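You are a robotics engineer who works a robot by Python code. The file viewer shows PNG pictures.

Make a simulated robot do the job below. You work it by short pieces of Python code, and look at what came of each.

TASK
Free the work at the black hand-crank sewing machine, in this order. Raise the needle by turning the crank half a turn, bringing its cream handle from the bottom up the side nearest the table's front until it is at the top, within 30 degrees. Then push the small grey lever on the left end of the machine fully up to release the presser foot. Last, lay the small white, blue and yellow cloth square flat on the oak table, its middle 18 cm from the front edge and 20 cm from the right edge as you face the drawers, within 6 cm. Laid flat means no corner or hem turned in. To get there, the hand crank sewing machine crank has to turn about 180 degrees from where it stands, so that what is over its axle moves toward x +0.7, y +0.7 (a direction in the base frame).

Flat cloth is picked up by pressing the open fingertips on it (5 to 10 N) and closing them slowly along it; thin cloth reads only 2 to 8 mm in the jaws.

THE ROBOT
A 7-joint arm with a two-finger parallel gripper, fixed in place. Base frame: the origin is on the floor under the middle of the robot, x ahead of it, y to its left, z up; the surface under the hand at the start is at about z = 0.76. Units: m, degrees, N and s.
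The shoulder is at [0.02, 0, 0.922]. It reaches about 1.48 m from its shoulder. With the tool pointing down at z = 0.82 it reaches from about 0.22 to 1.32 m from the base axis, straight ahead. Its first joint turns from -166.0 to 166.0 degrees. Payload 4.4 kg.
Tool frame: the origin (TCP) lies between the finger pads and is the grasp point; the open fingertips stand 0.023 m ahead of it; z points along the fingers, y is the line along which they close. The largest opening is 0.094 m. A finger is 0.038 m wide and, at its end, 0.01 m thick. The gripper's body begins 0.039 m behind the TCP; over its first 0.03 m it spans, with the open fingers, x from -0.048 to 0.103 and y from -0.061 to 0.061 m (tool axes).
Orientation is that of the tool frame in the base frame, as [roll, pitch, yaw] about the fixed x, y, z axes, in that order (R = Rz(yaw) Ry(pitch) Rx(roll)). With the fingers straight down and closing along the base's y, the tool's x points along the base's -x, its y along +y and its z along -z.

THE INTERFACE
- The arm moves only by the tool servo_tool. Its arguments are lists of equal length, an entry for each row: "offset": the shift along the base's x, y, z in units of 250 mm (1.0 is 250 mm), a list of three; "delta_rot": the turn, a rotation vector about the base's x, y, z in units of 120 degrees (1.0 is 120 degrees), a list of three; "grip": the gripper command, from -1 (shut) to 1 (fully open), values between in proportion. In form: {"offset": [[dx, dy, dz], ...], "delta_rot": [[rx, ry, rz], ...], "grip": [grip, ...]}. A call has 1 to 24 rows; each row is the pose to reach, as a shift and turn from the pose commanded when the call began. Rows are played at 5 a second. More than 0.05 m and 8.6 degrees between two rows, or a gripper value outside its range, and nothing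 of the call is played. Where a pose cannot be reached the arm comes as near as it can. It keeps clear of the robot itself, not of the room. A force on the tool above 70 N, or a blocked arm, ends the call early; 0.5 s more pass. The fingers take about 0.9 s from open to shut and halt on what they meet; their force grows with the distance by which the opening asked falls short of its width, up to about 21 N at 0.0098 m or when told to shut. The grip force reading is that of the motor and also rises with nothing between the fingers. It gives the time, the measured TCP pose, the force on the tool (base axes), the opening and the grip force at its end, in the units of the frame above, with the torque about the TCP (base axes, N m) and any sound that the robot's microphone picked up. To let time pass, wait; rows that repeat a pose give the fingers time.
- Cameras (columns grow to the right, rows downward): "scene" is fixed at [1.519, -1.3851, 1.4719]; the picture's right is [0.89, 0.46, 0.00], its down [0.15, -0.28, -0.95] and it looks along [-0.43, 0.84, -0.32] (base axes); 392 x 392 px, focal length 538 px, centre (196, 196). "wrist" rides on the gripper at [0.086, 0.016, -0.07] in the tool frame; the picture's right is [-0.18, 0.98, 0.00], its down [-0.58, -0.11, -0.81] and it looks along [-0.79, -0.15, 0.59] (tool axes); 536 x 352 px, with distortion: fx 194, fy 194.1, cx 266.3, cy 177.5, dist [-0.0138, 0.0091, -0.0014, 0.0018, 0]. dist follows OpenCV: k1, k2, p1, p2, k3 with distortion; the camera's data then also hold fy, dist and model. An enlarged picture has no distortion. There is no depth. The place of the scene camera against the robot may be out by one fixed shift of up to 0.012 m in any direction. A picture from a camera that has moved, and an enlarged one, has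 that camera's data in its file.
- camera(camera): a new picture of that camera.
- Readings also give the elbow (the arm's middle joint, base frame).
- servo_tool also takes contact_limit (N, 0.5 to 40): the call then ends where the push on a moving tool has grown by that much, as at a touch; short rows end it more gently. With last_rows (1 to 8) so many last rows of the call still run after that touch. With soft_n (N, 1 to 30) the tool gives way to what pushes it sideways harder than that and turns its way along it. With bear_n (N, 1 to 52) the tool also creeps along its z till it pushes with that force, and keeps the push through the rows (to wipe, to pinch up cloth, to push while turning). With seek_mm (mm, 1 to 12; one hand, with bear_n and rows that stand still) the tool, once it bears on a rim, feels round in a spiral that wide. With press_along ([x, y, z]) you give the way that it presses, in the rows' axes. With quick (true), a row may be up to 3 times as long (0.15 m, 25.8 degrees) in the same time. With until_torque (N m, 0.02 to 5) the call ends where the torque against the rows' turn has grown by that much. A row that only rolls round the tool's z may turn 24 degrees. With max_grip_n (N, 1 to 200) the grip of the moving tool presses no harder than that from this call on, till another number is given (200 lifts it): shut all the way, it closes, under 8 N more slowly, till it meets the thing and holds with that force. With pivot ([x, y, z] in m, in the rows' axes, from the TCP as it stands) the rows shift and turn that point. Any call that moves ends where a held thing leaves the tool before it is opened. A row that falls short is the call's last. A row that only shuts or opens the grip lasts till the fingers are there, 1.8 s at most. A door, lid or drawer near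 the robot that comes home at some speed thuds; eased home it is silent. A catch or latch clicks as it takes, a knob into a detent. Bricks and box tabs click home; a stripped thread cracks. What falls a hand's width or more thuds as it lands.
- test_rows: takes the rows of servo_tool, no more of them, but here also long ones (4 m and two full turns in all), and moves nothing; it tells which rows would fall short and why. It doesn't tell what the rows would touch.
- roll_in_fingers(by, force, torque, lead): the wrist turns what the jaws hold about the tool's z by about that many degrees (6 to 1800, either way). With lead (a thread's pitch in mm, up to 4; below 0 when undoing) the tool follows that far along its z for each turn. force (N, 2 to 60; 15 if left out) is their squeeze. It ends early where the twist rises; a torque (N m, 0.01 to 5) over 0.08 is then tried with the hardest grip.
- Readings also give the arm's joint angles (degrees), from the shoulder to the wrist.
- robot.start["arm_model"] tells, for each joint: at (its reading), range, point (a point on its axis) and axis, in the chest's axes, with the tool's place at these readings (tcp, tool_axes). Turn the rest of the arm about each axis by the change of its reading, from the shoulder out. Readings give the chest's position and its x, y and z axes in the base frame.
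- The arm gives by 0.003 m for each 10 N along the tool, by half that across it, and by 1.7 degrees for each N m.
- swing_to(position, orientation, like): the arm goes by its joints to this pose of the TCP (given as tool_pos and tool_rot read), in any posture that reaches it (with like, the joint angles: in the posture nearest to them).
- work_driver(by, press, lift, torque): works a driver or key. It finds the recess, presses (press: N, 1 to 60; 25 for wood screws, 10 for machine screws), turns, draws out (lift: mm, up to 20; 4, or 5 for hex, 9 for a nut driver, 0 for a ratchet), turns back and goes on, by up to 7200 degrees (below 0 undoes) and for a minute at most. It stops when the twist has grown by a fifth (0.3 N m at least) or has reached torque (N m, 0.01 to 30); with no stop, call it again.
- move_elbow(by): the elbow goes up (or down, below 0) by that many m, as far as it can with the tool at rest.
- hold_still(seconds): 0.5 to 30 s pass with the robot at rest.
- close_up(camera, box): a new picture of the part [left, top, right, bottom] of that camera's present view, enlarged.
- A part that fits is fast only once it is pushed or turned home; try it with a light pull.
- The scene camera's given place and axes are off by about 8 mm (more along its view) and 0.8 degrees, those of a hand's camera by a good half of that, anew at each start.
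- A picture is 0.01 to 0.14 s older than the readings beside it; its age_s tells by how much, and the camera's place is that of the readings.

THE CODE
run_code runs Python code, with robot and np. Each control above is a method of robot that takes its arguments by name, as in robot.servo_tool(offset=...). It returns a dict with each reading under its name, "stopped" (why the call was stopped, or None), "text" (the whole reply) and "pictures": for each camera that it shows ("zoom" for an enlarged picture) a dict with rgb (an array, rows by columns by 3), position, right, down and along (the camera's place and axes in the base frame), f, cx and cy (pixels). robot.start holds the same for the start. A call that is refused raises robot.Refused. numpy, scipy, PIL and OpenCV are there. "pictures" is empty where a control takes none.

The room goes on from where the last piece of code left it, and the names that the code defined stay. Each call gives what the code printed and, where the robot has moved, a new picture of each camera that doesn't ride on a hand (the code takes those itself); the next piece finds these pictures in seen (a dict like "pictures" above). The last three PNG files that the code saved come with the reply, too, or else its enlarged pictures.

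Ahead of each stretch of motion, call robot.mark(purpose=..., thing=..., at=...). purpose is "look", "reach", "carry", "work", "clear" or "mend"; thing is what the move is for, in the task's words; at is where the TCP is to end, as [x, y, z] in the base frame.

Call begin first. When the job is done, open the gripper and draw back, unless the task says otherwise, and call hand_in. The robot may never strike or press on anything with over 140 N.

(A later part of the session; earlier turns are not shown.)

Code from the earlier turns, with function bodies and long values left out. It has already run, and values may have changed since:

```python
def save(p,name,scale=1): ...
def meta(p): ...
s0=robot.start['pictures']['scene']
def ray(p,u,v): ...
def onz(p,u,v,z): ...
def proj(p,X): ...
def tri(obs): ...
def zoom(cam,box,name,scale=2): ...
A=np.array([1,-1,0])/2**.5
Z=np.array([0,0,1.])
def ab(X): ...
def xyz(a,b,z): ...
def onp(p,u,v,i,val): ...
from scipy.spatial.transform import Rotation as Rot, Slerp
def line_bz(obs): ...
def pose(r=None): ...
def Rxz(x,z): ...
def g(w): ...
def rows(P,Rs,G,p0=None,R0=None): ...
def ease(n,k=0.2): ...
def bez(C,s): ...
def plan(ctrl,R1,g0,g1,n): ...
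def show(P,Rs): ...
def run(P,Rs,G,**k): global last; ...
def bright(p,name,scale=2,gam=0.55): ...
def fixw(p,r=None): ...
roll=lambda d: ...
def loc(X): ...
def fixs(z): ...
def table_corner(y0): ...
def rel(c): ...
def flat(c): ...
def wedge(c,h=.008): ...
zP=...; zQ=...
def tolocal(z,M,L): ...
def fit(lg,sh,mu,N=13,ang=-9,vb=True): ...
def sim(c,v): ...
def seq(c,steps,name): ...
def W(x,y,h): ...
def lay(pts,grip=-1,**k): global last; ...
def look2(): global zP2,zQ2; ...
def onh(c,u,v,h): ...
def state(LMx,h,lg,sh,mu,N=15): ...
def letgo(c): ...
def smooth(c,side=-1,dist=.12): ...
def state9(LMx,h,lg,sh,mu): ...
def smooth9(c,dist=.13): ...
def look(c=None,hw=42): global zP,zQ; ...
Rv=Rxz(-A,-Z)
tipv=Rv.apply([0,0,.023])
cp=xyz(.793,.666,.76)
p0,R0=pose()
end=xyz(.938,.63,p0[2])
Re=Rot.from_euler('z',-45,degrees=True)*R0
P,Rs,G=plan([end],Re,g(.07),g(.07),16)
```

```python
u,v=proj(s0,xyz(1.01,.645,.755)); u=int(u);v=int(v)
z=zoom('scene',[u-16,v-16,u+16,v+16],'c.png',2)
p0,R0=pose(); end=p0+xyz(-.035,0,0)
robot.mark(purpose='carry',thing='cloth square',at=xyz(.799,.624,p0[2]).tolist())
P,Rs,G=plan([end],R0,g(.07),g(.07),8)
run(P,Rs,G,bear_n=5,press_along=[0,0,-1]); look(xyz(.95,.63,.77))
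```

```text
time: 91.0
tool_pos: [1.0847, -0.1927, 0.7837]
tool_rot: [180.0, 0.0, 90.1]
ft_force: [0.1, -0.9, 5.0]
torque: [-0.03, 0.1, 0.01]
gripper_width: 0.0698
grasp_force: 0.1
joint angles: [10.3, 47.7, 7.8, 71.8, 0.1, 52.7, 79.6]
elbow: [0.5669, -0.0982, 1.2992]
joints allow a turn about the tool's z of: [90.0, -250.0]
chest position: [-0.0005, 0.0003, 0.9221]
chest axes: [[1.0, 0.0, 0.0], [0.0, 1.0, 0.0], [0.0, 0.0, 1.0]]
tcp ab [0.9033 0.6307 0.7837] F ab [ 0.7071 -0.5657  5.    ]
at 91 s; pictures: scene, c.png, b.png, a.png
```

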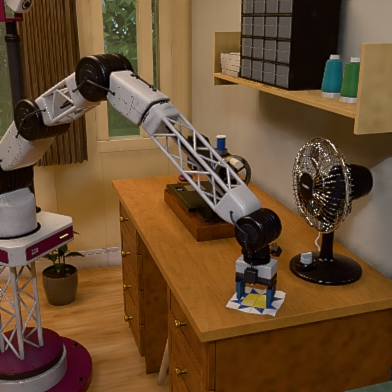

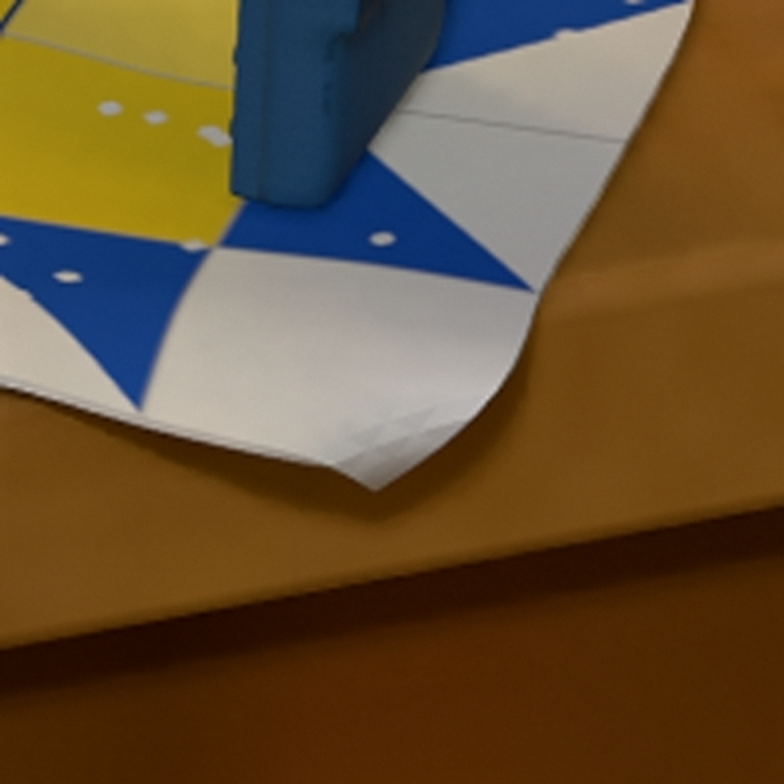

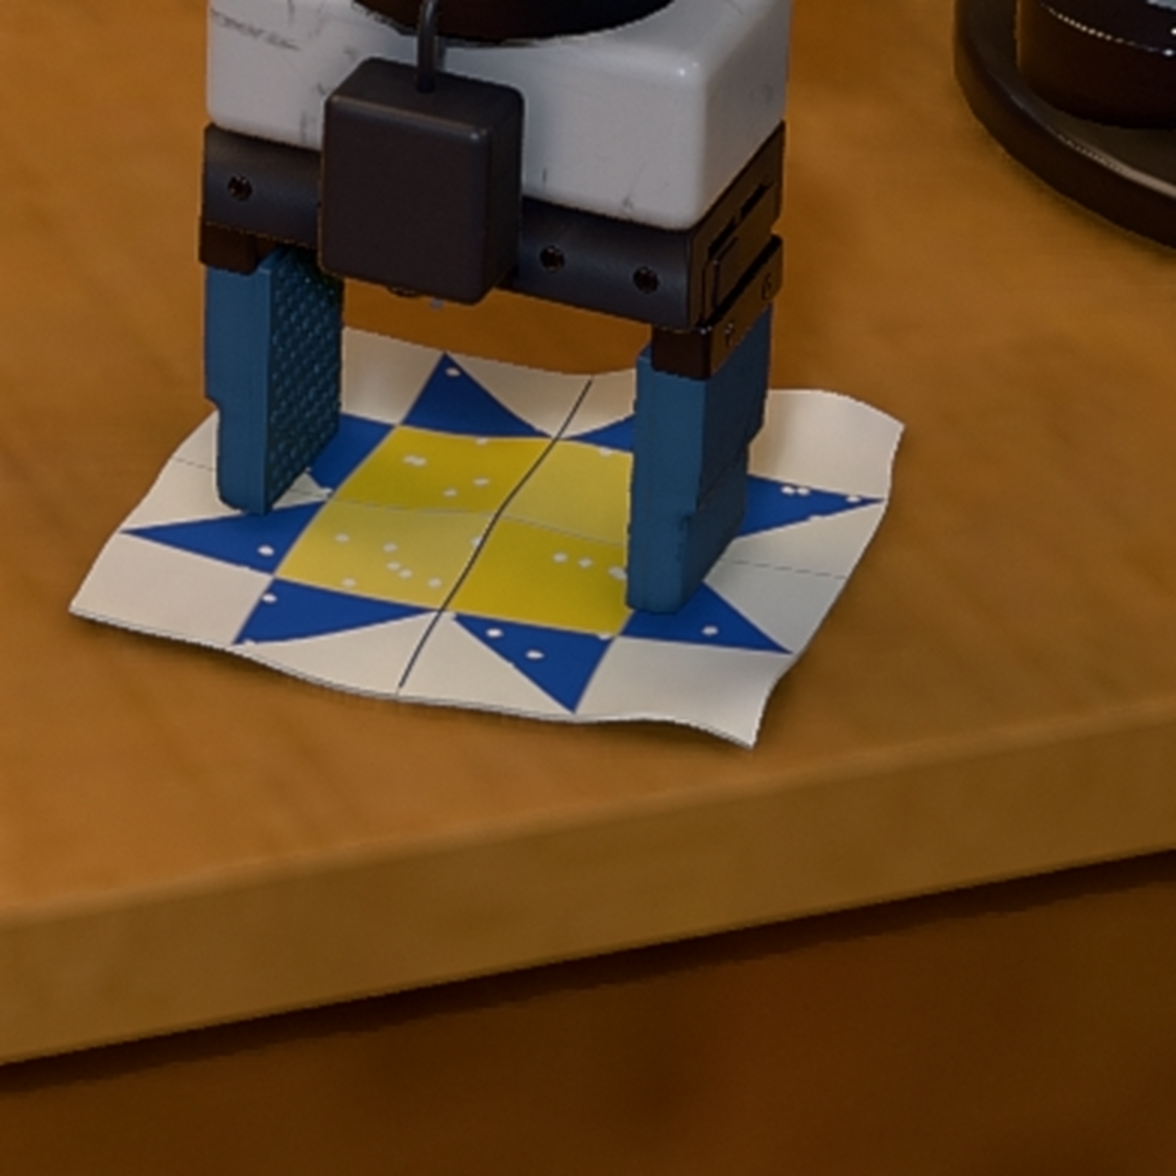

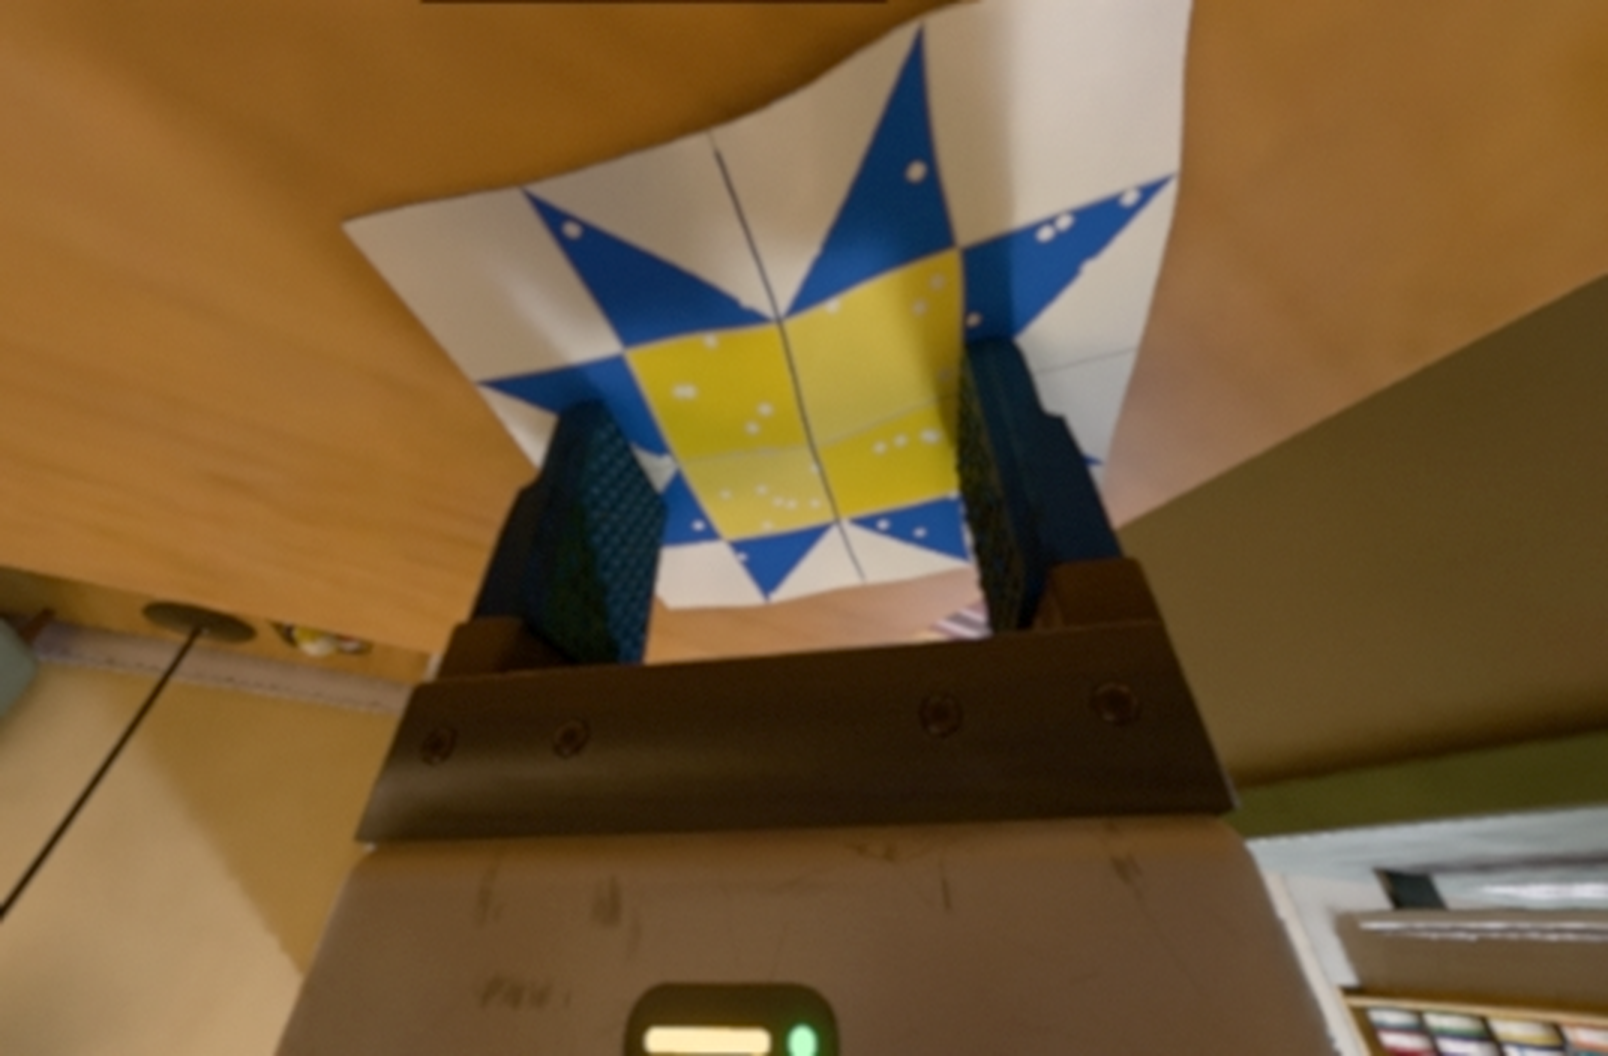

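```python
p0,R0=pose(); end=xyz(.800,.6235,p0[2])
robot.mark(purpose='carry',thing='cloth square',at=end.tolist())
P,Rs,G=plan([end],Rot.from_euler('z',42,degrees=True)*R0,g(.07),g(.07),14)
run(P,Rs,G,bear_n=5,press_along=[0,0,-1]); look(xyz(.80,.63,.77))
```

```text
time: 94.2
tool_pos: [1.0068, -0.1247, 0.7856]
tool_rot: [-179.9, 0.3, 132.2]
ft_force: [1.3, -1.6, 6.6]
torque: [-0.03, 0.02, 0.02]
gripper_width: 0.0701
grasp_force: 0.4
joint angles: [7.2, 39.5, 11.8, 82.3, -0.3, 46.3, 40.9]
elbow: [0.5241, -0.0606, 1.3543]
joints allow a turn about the tool's z of: [130.0, -210.0]
chest position: [-0.0005, 0.0003, 0.9221]
chest axes: [[1.0, -0.0001, 0.0], [0.0001, 1.0, 0.0], [0.0, 0.0, 1.0]]
tcp ab [0.8001 0.6237 0.7856] F ab [ 2.0506 -0.2121  6.6   ]
at 94 s; pictures: scene, b.png, a.png
```

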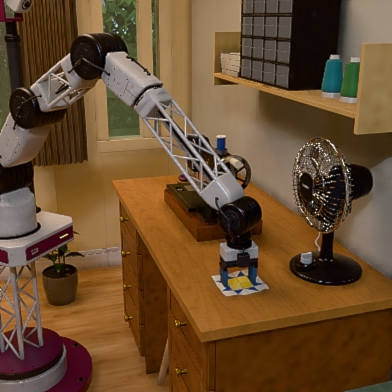

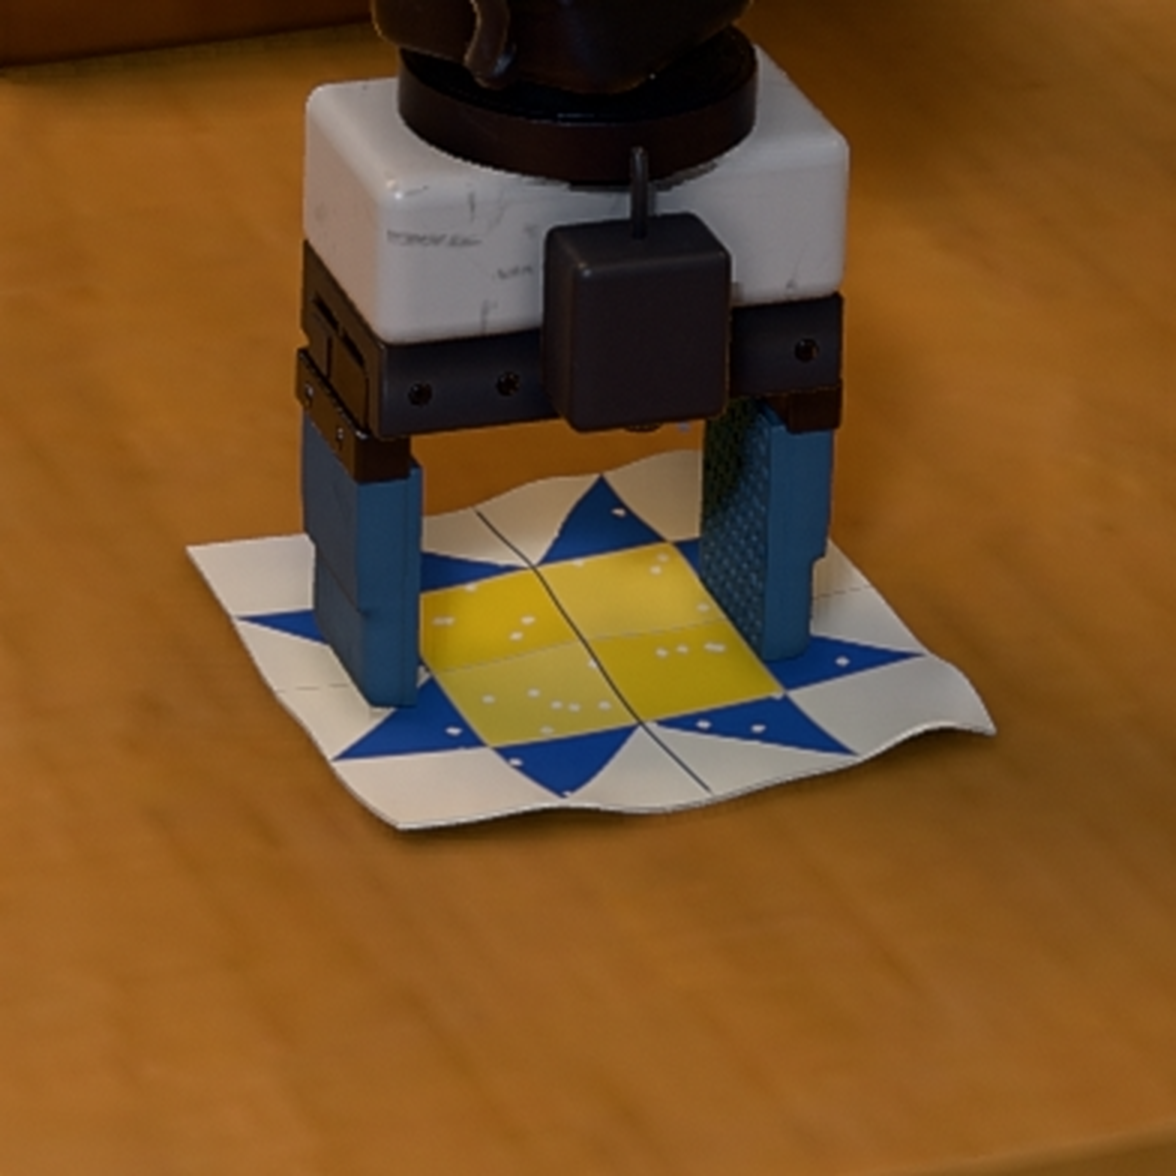

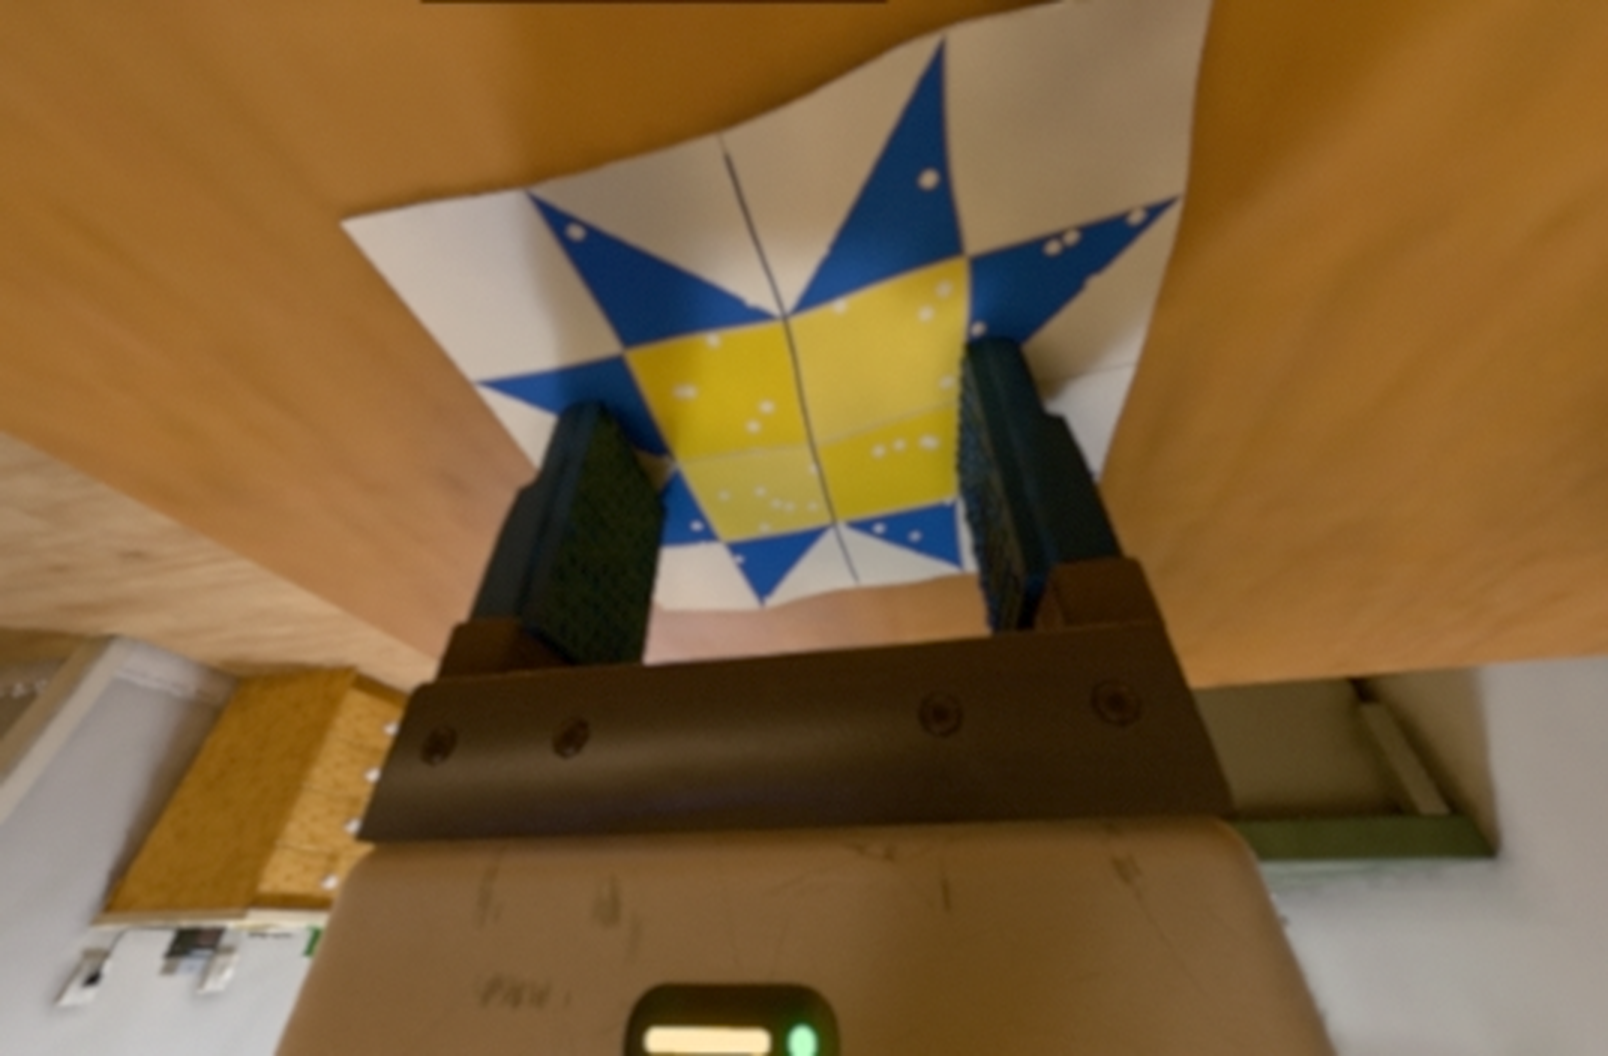

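```python
p0,R0=pose(); end=xyz(.69,.575,1.21)
robot.mark(purpose='clear',thing='cloth square',at=end.tolist())
P,Rs,G=plan([p0+Z*.12,end],R0,g(.07),1,17)
G=[g(.07)+(1-g(.07))*np.clip((x-.15)/.4,0,1) for x in ease(17)]
run(P,Rs,G)
u,v=proj(s0,xyz(.86,.58,.76)); u=int(u);v=int(v)
zF=zoom('scene',[u-52,v-52,u+52,v+52],'b.png',3)
zM=zoom('scene',[140,115,260,235],'c.png',3)
wF=fixw(zoom('wrist',[140,0,400,171],'a.png',3))
```

```text
time: 98.0
tool_pos: [0.8943, -0.0798, 1.2072]
tool_rot: [179.7, 0.0, 132.2]
ft_force: [0.8, -0.3, -0.4]
torque: [-0.03, -0.01, -0.02]
gripper_width: 0.0932
grasp_force: 0.1
joint angles: [5.2, 17.1, 5.0, 86.9, 0.1, 70.9, 42.5]
elbow: [0.2897, -0.0269, 1.539]
joints allow a turn about the tool's z of: [130.0, -210.0]
chest position: [-0.0005, 0.0003, 0.9221]
chest axes: [[1.0, 0.0, 0.0], [0.0, 1.0, 0.0], [0.0, 0.0, 1.0]]
tcp ab [0.6888 0.5759 1.2072] F ab [ 0.7778  0.3536 -0.4   ]
at 98 s; pictures: scene, b.png, c.png, a.png
```

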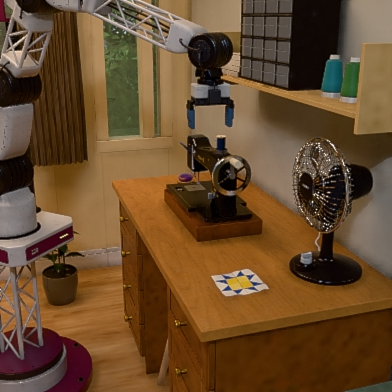

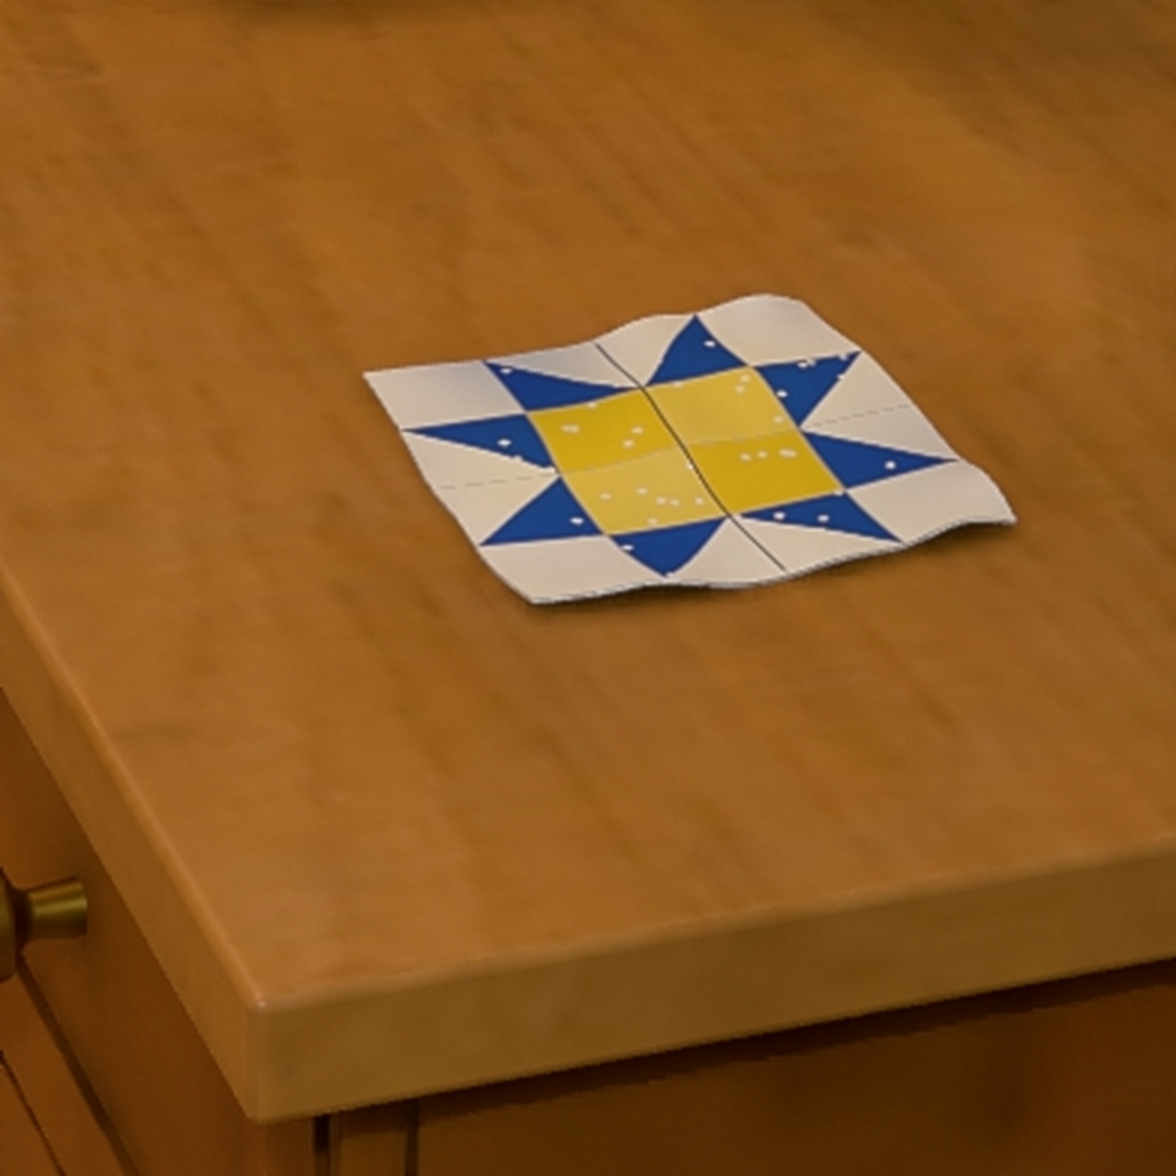

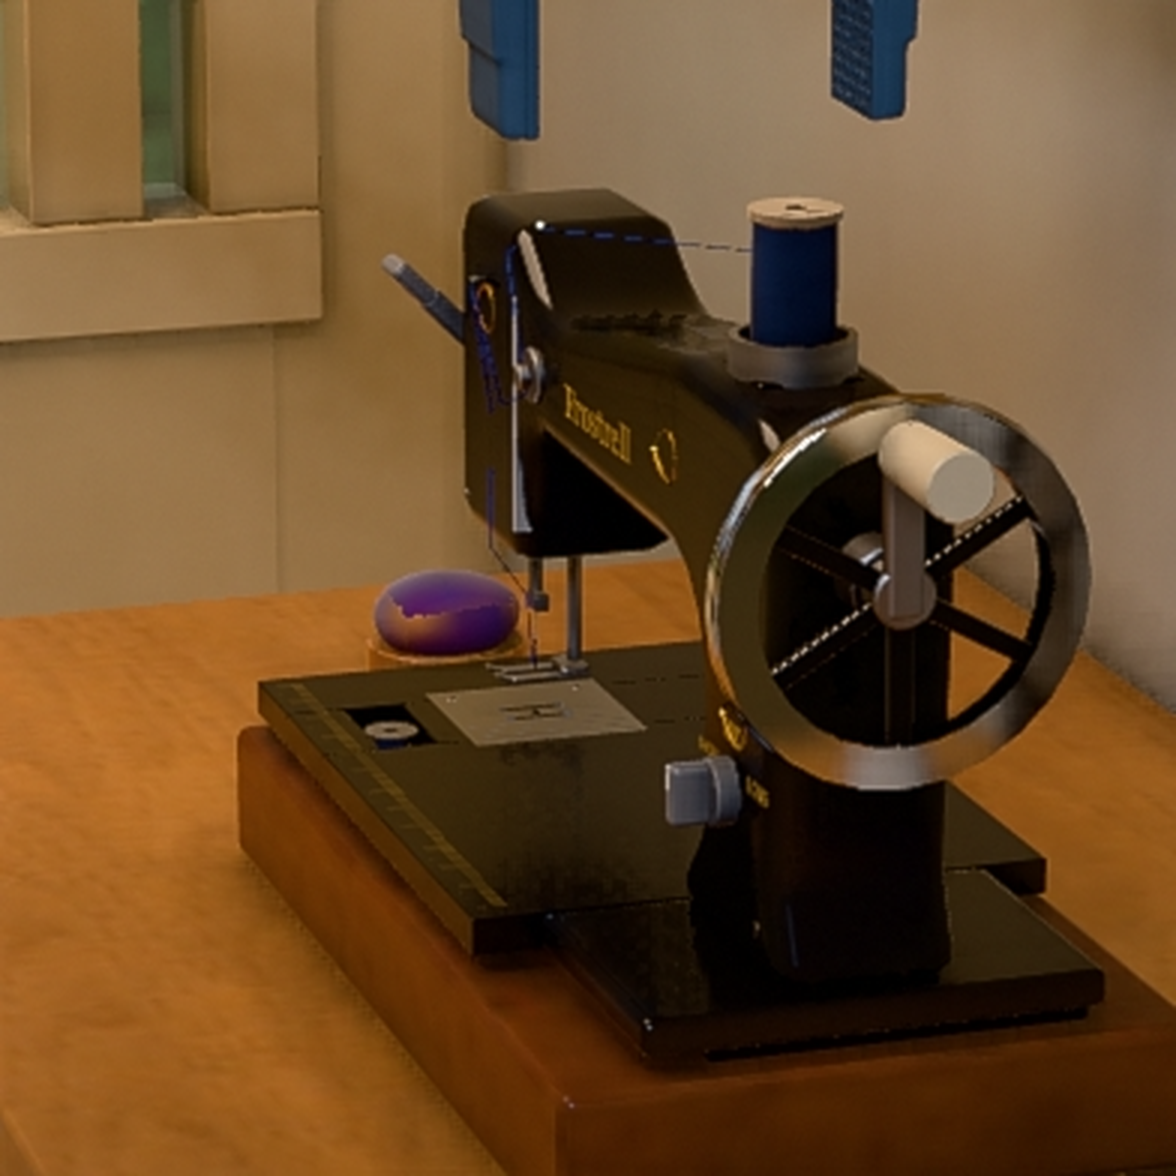

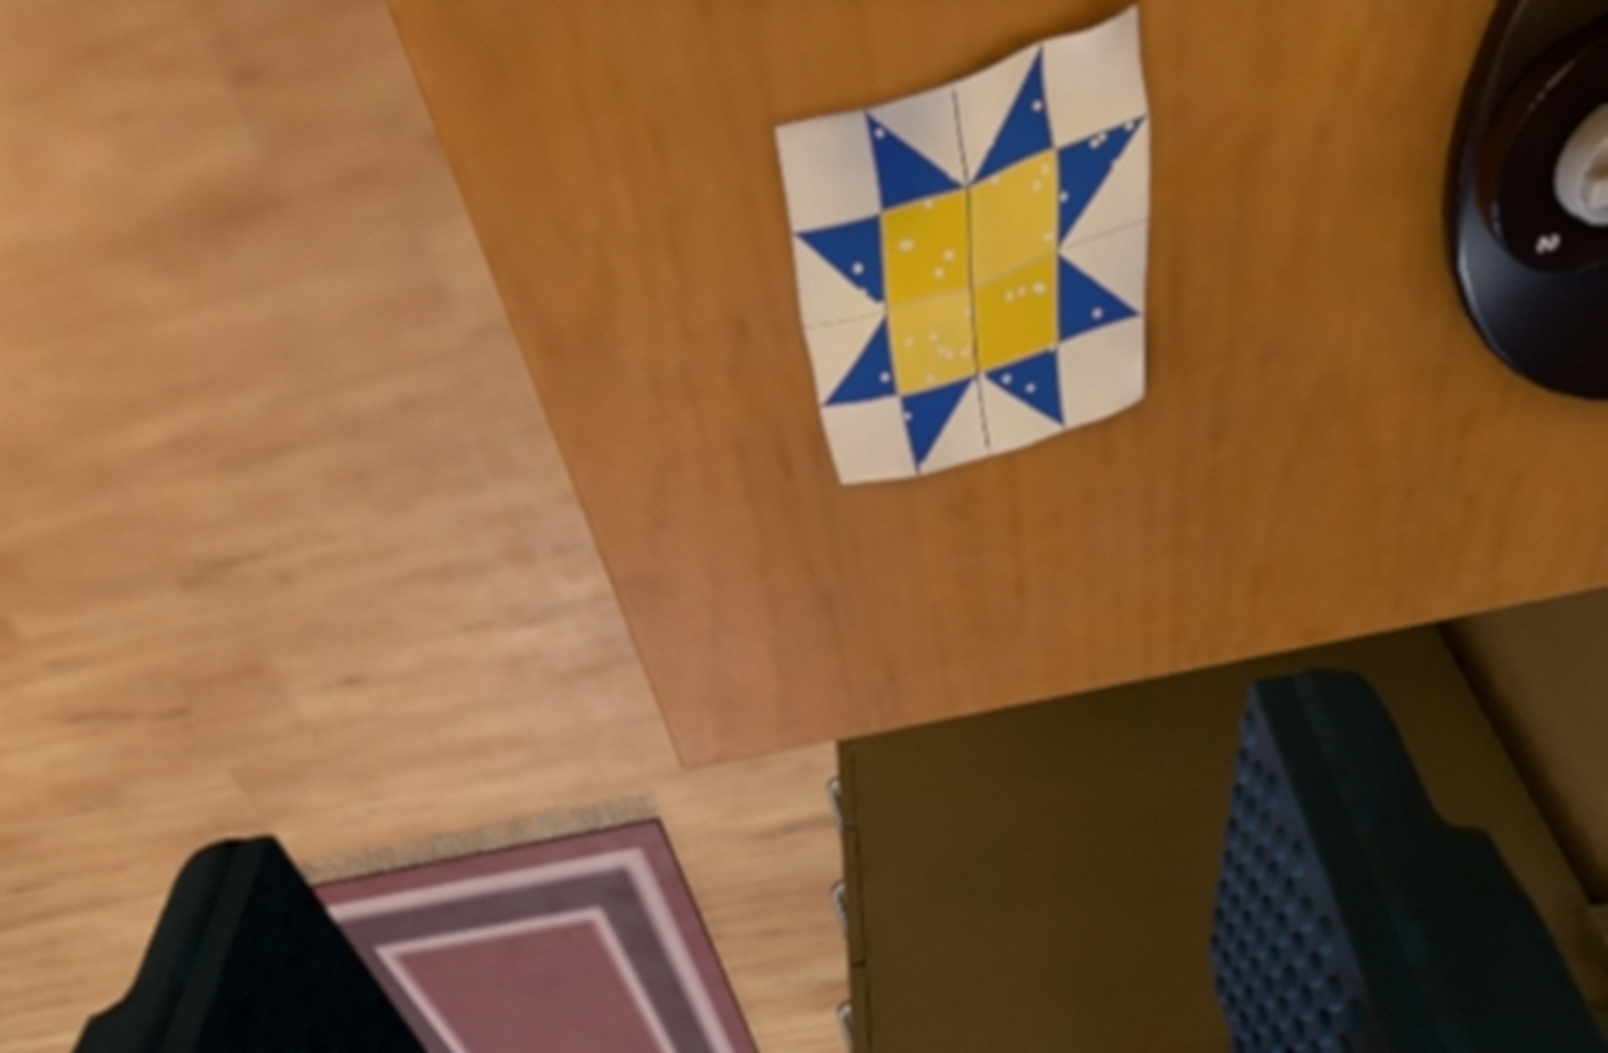

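```python
for nm,p,cn,cs in (('wrist',wF,(684,768),[(775,127),(1137,5),(1144,398),(842,485)]),('scene',zF,(259,1005),[(363,373),(802,300),(1016,521),(533,601)])):
    c=ab(onz(p,cn[0]/3,cn[1]/3,.76)); Q=np.array([ab(onz(p,u/3,v/3,.761)) for u,v in cs]); m=Q.mean(0)
    print(nm,'from right',round(c[0]-m[0],3),'from front',round(m[1]-c[1],3),'sides',np.linalg.norm(Q-np.roll(Q,1,0),axis=1))
```

```text
wrist from right 0.194 from front 0.173 sides [0.1268 0.1218 0.1244 0.1261]
scene from right 0.204 from front 0.178 sides [0.1231 0.1229 0.1264 0.1254]
at 98 s; pictures: none, as the robot has not moved
```

Request:
hand_in()

```text
Handed in.
```

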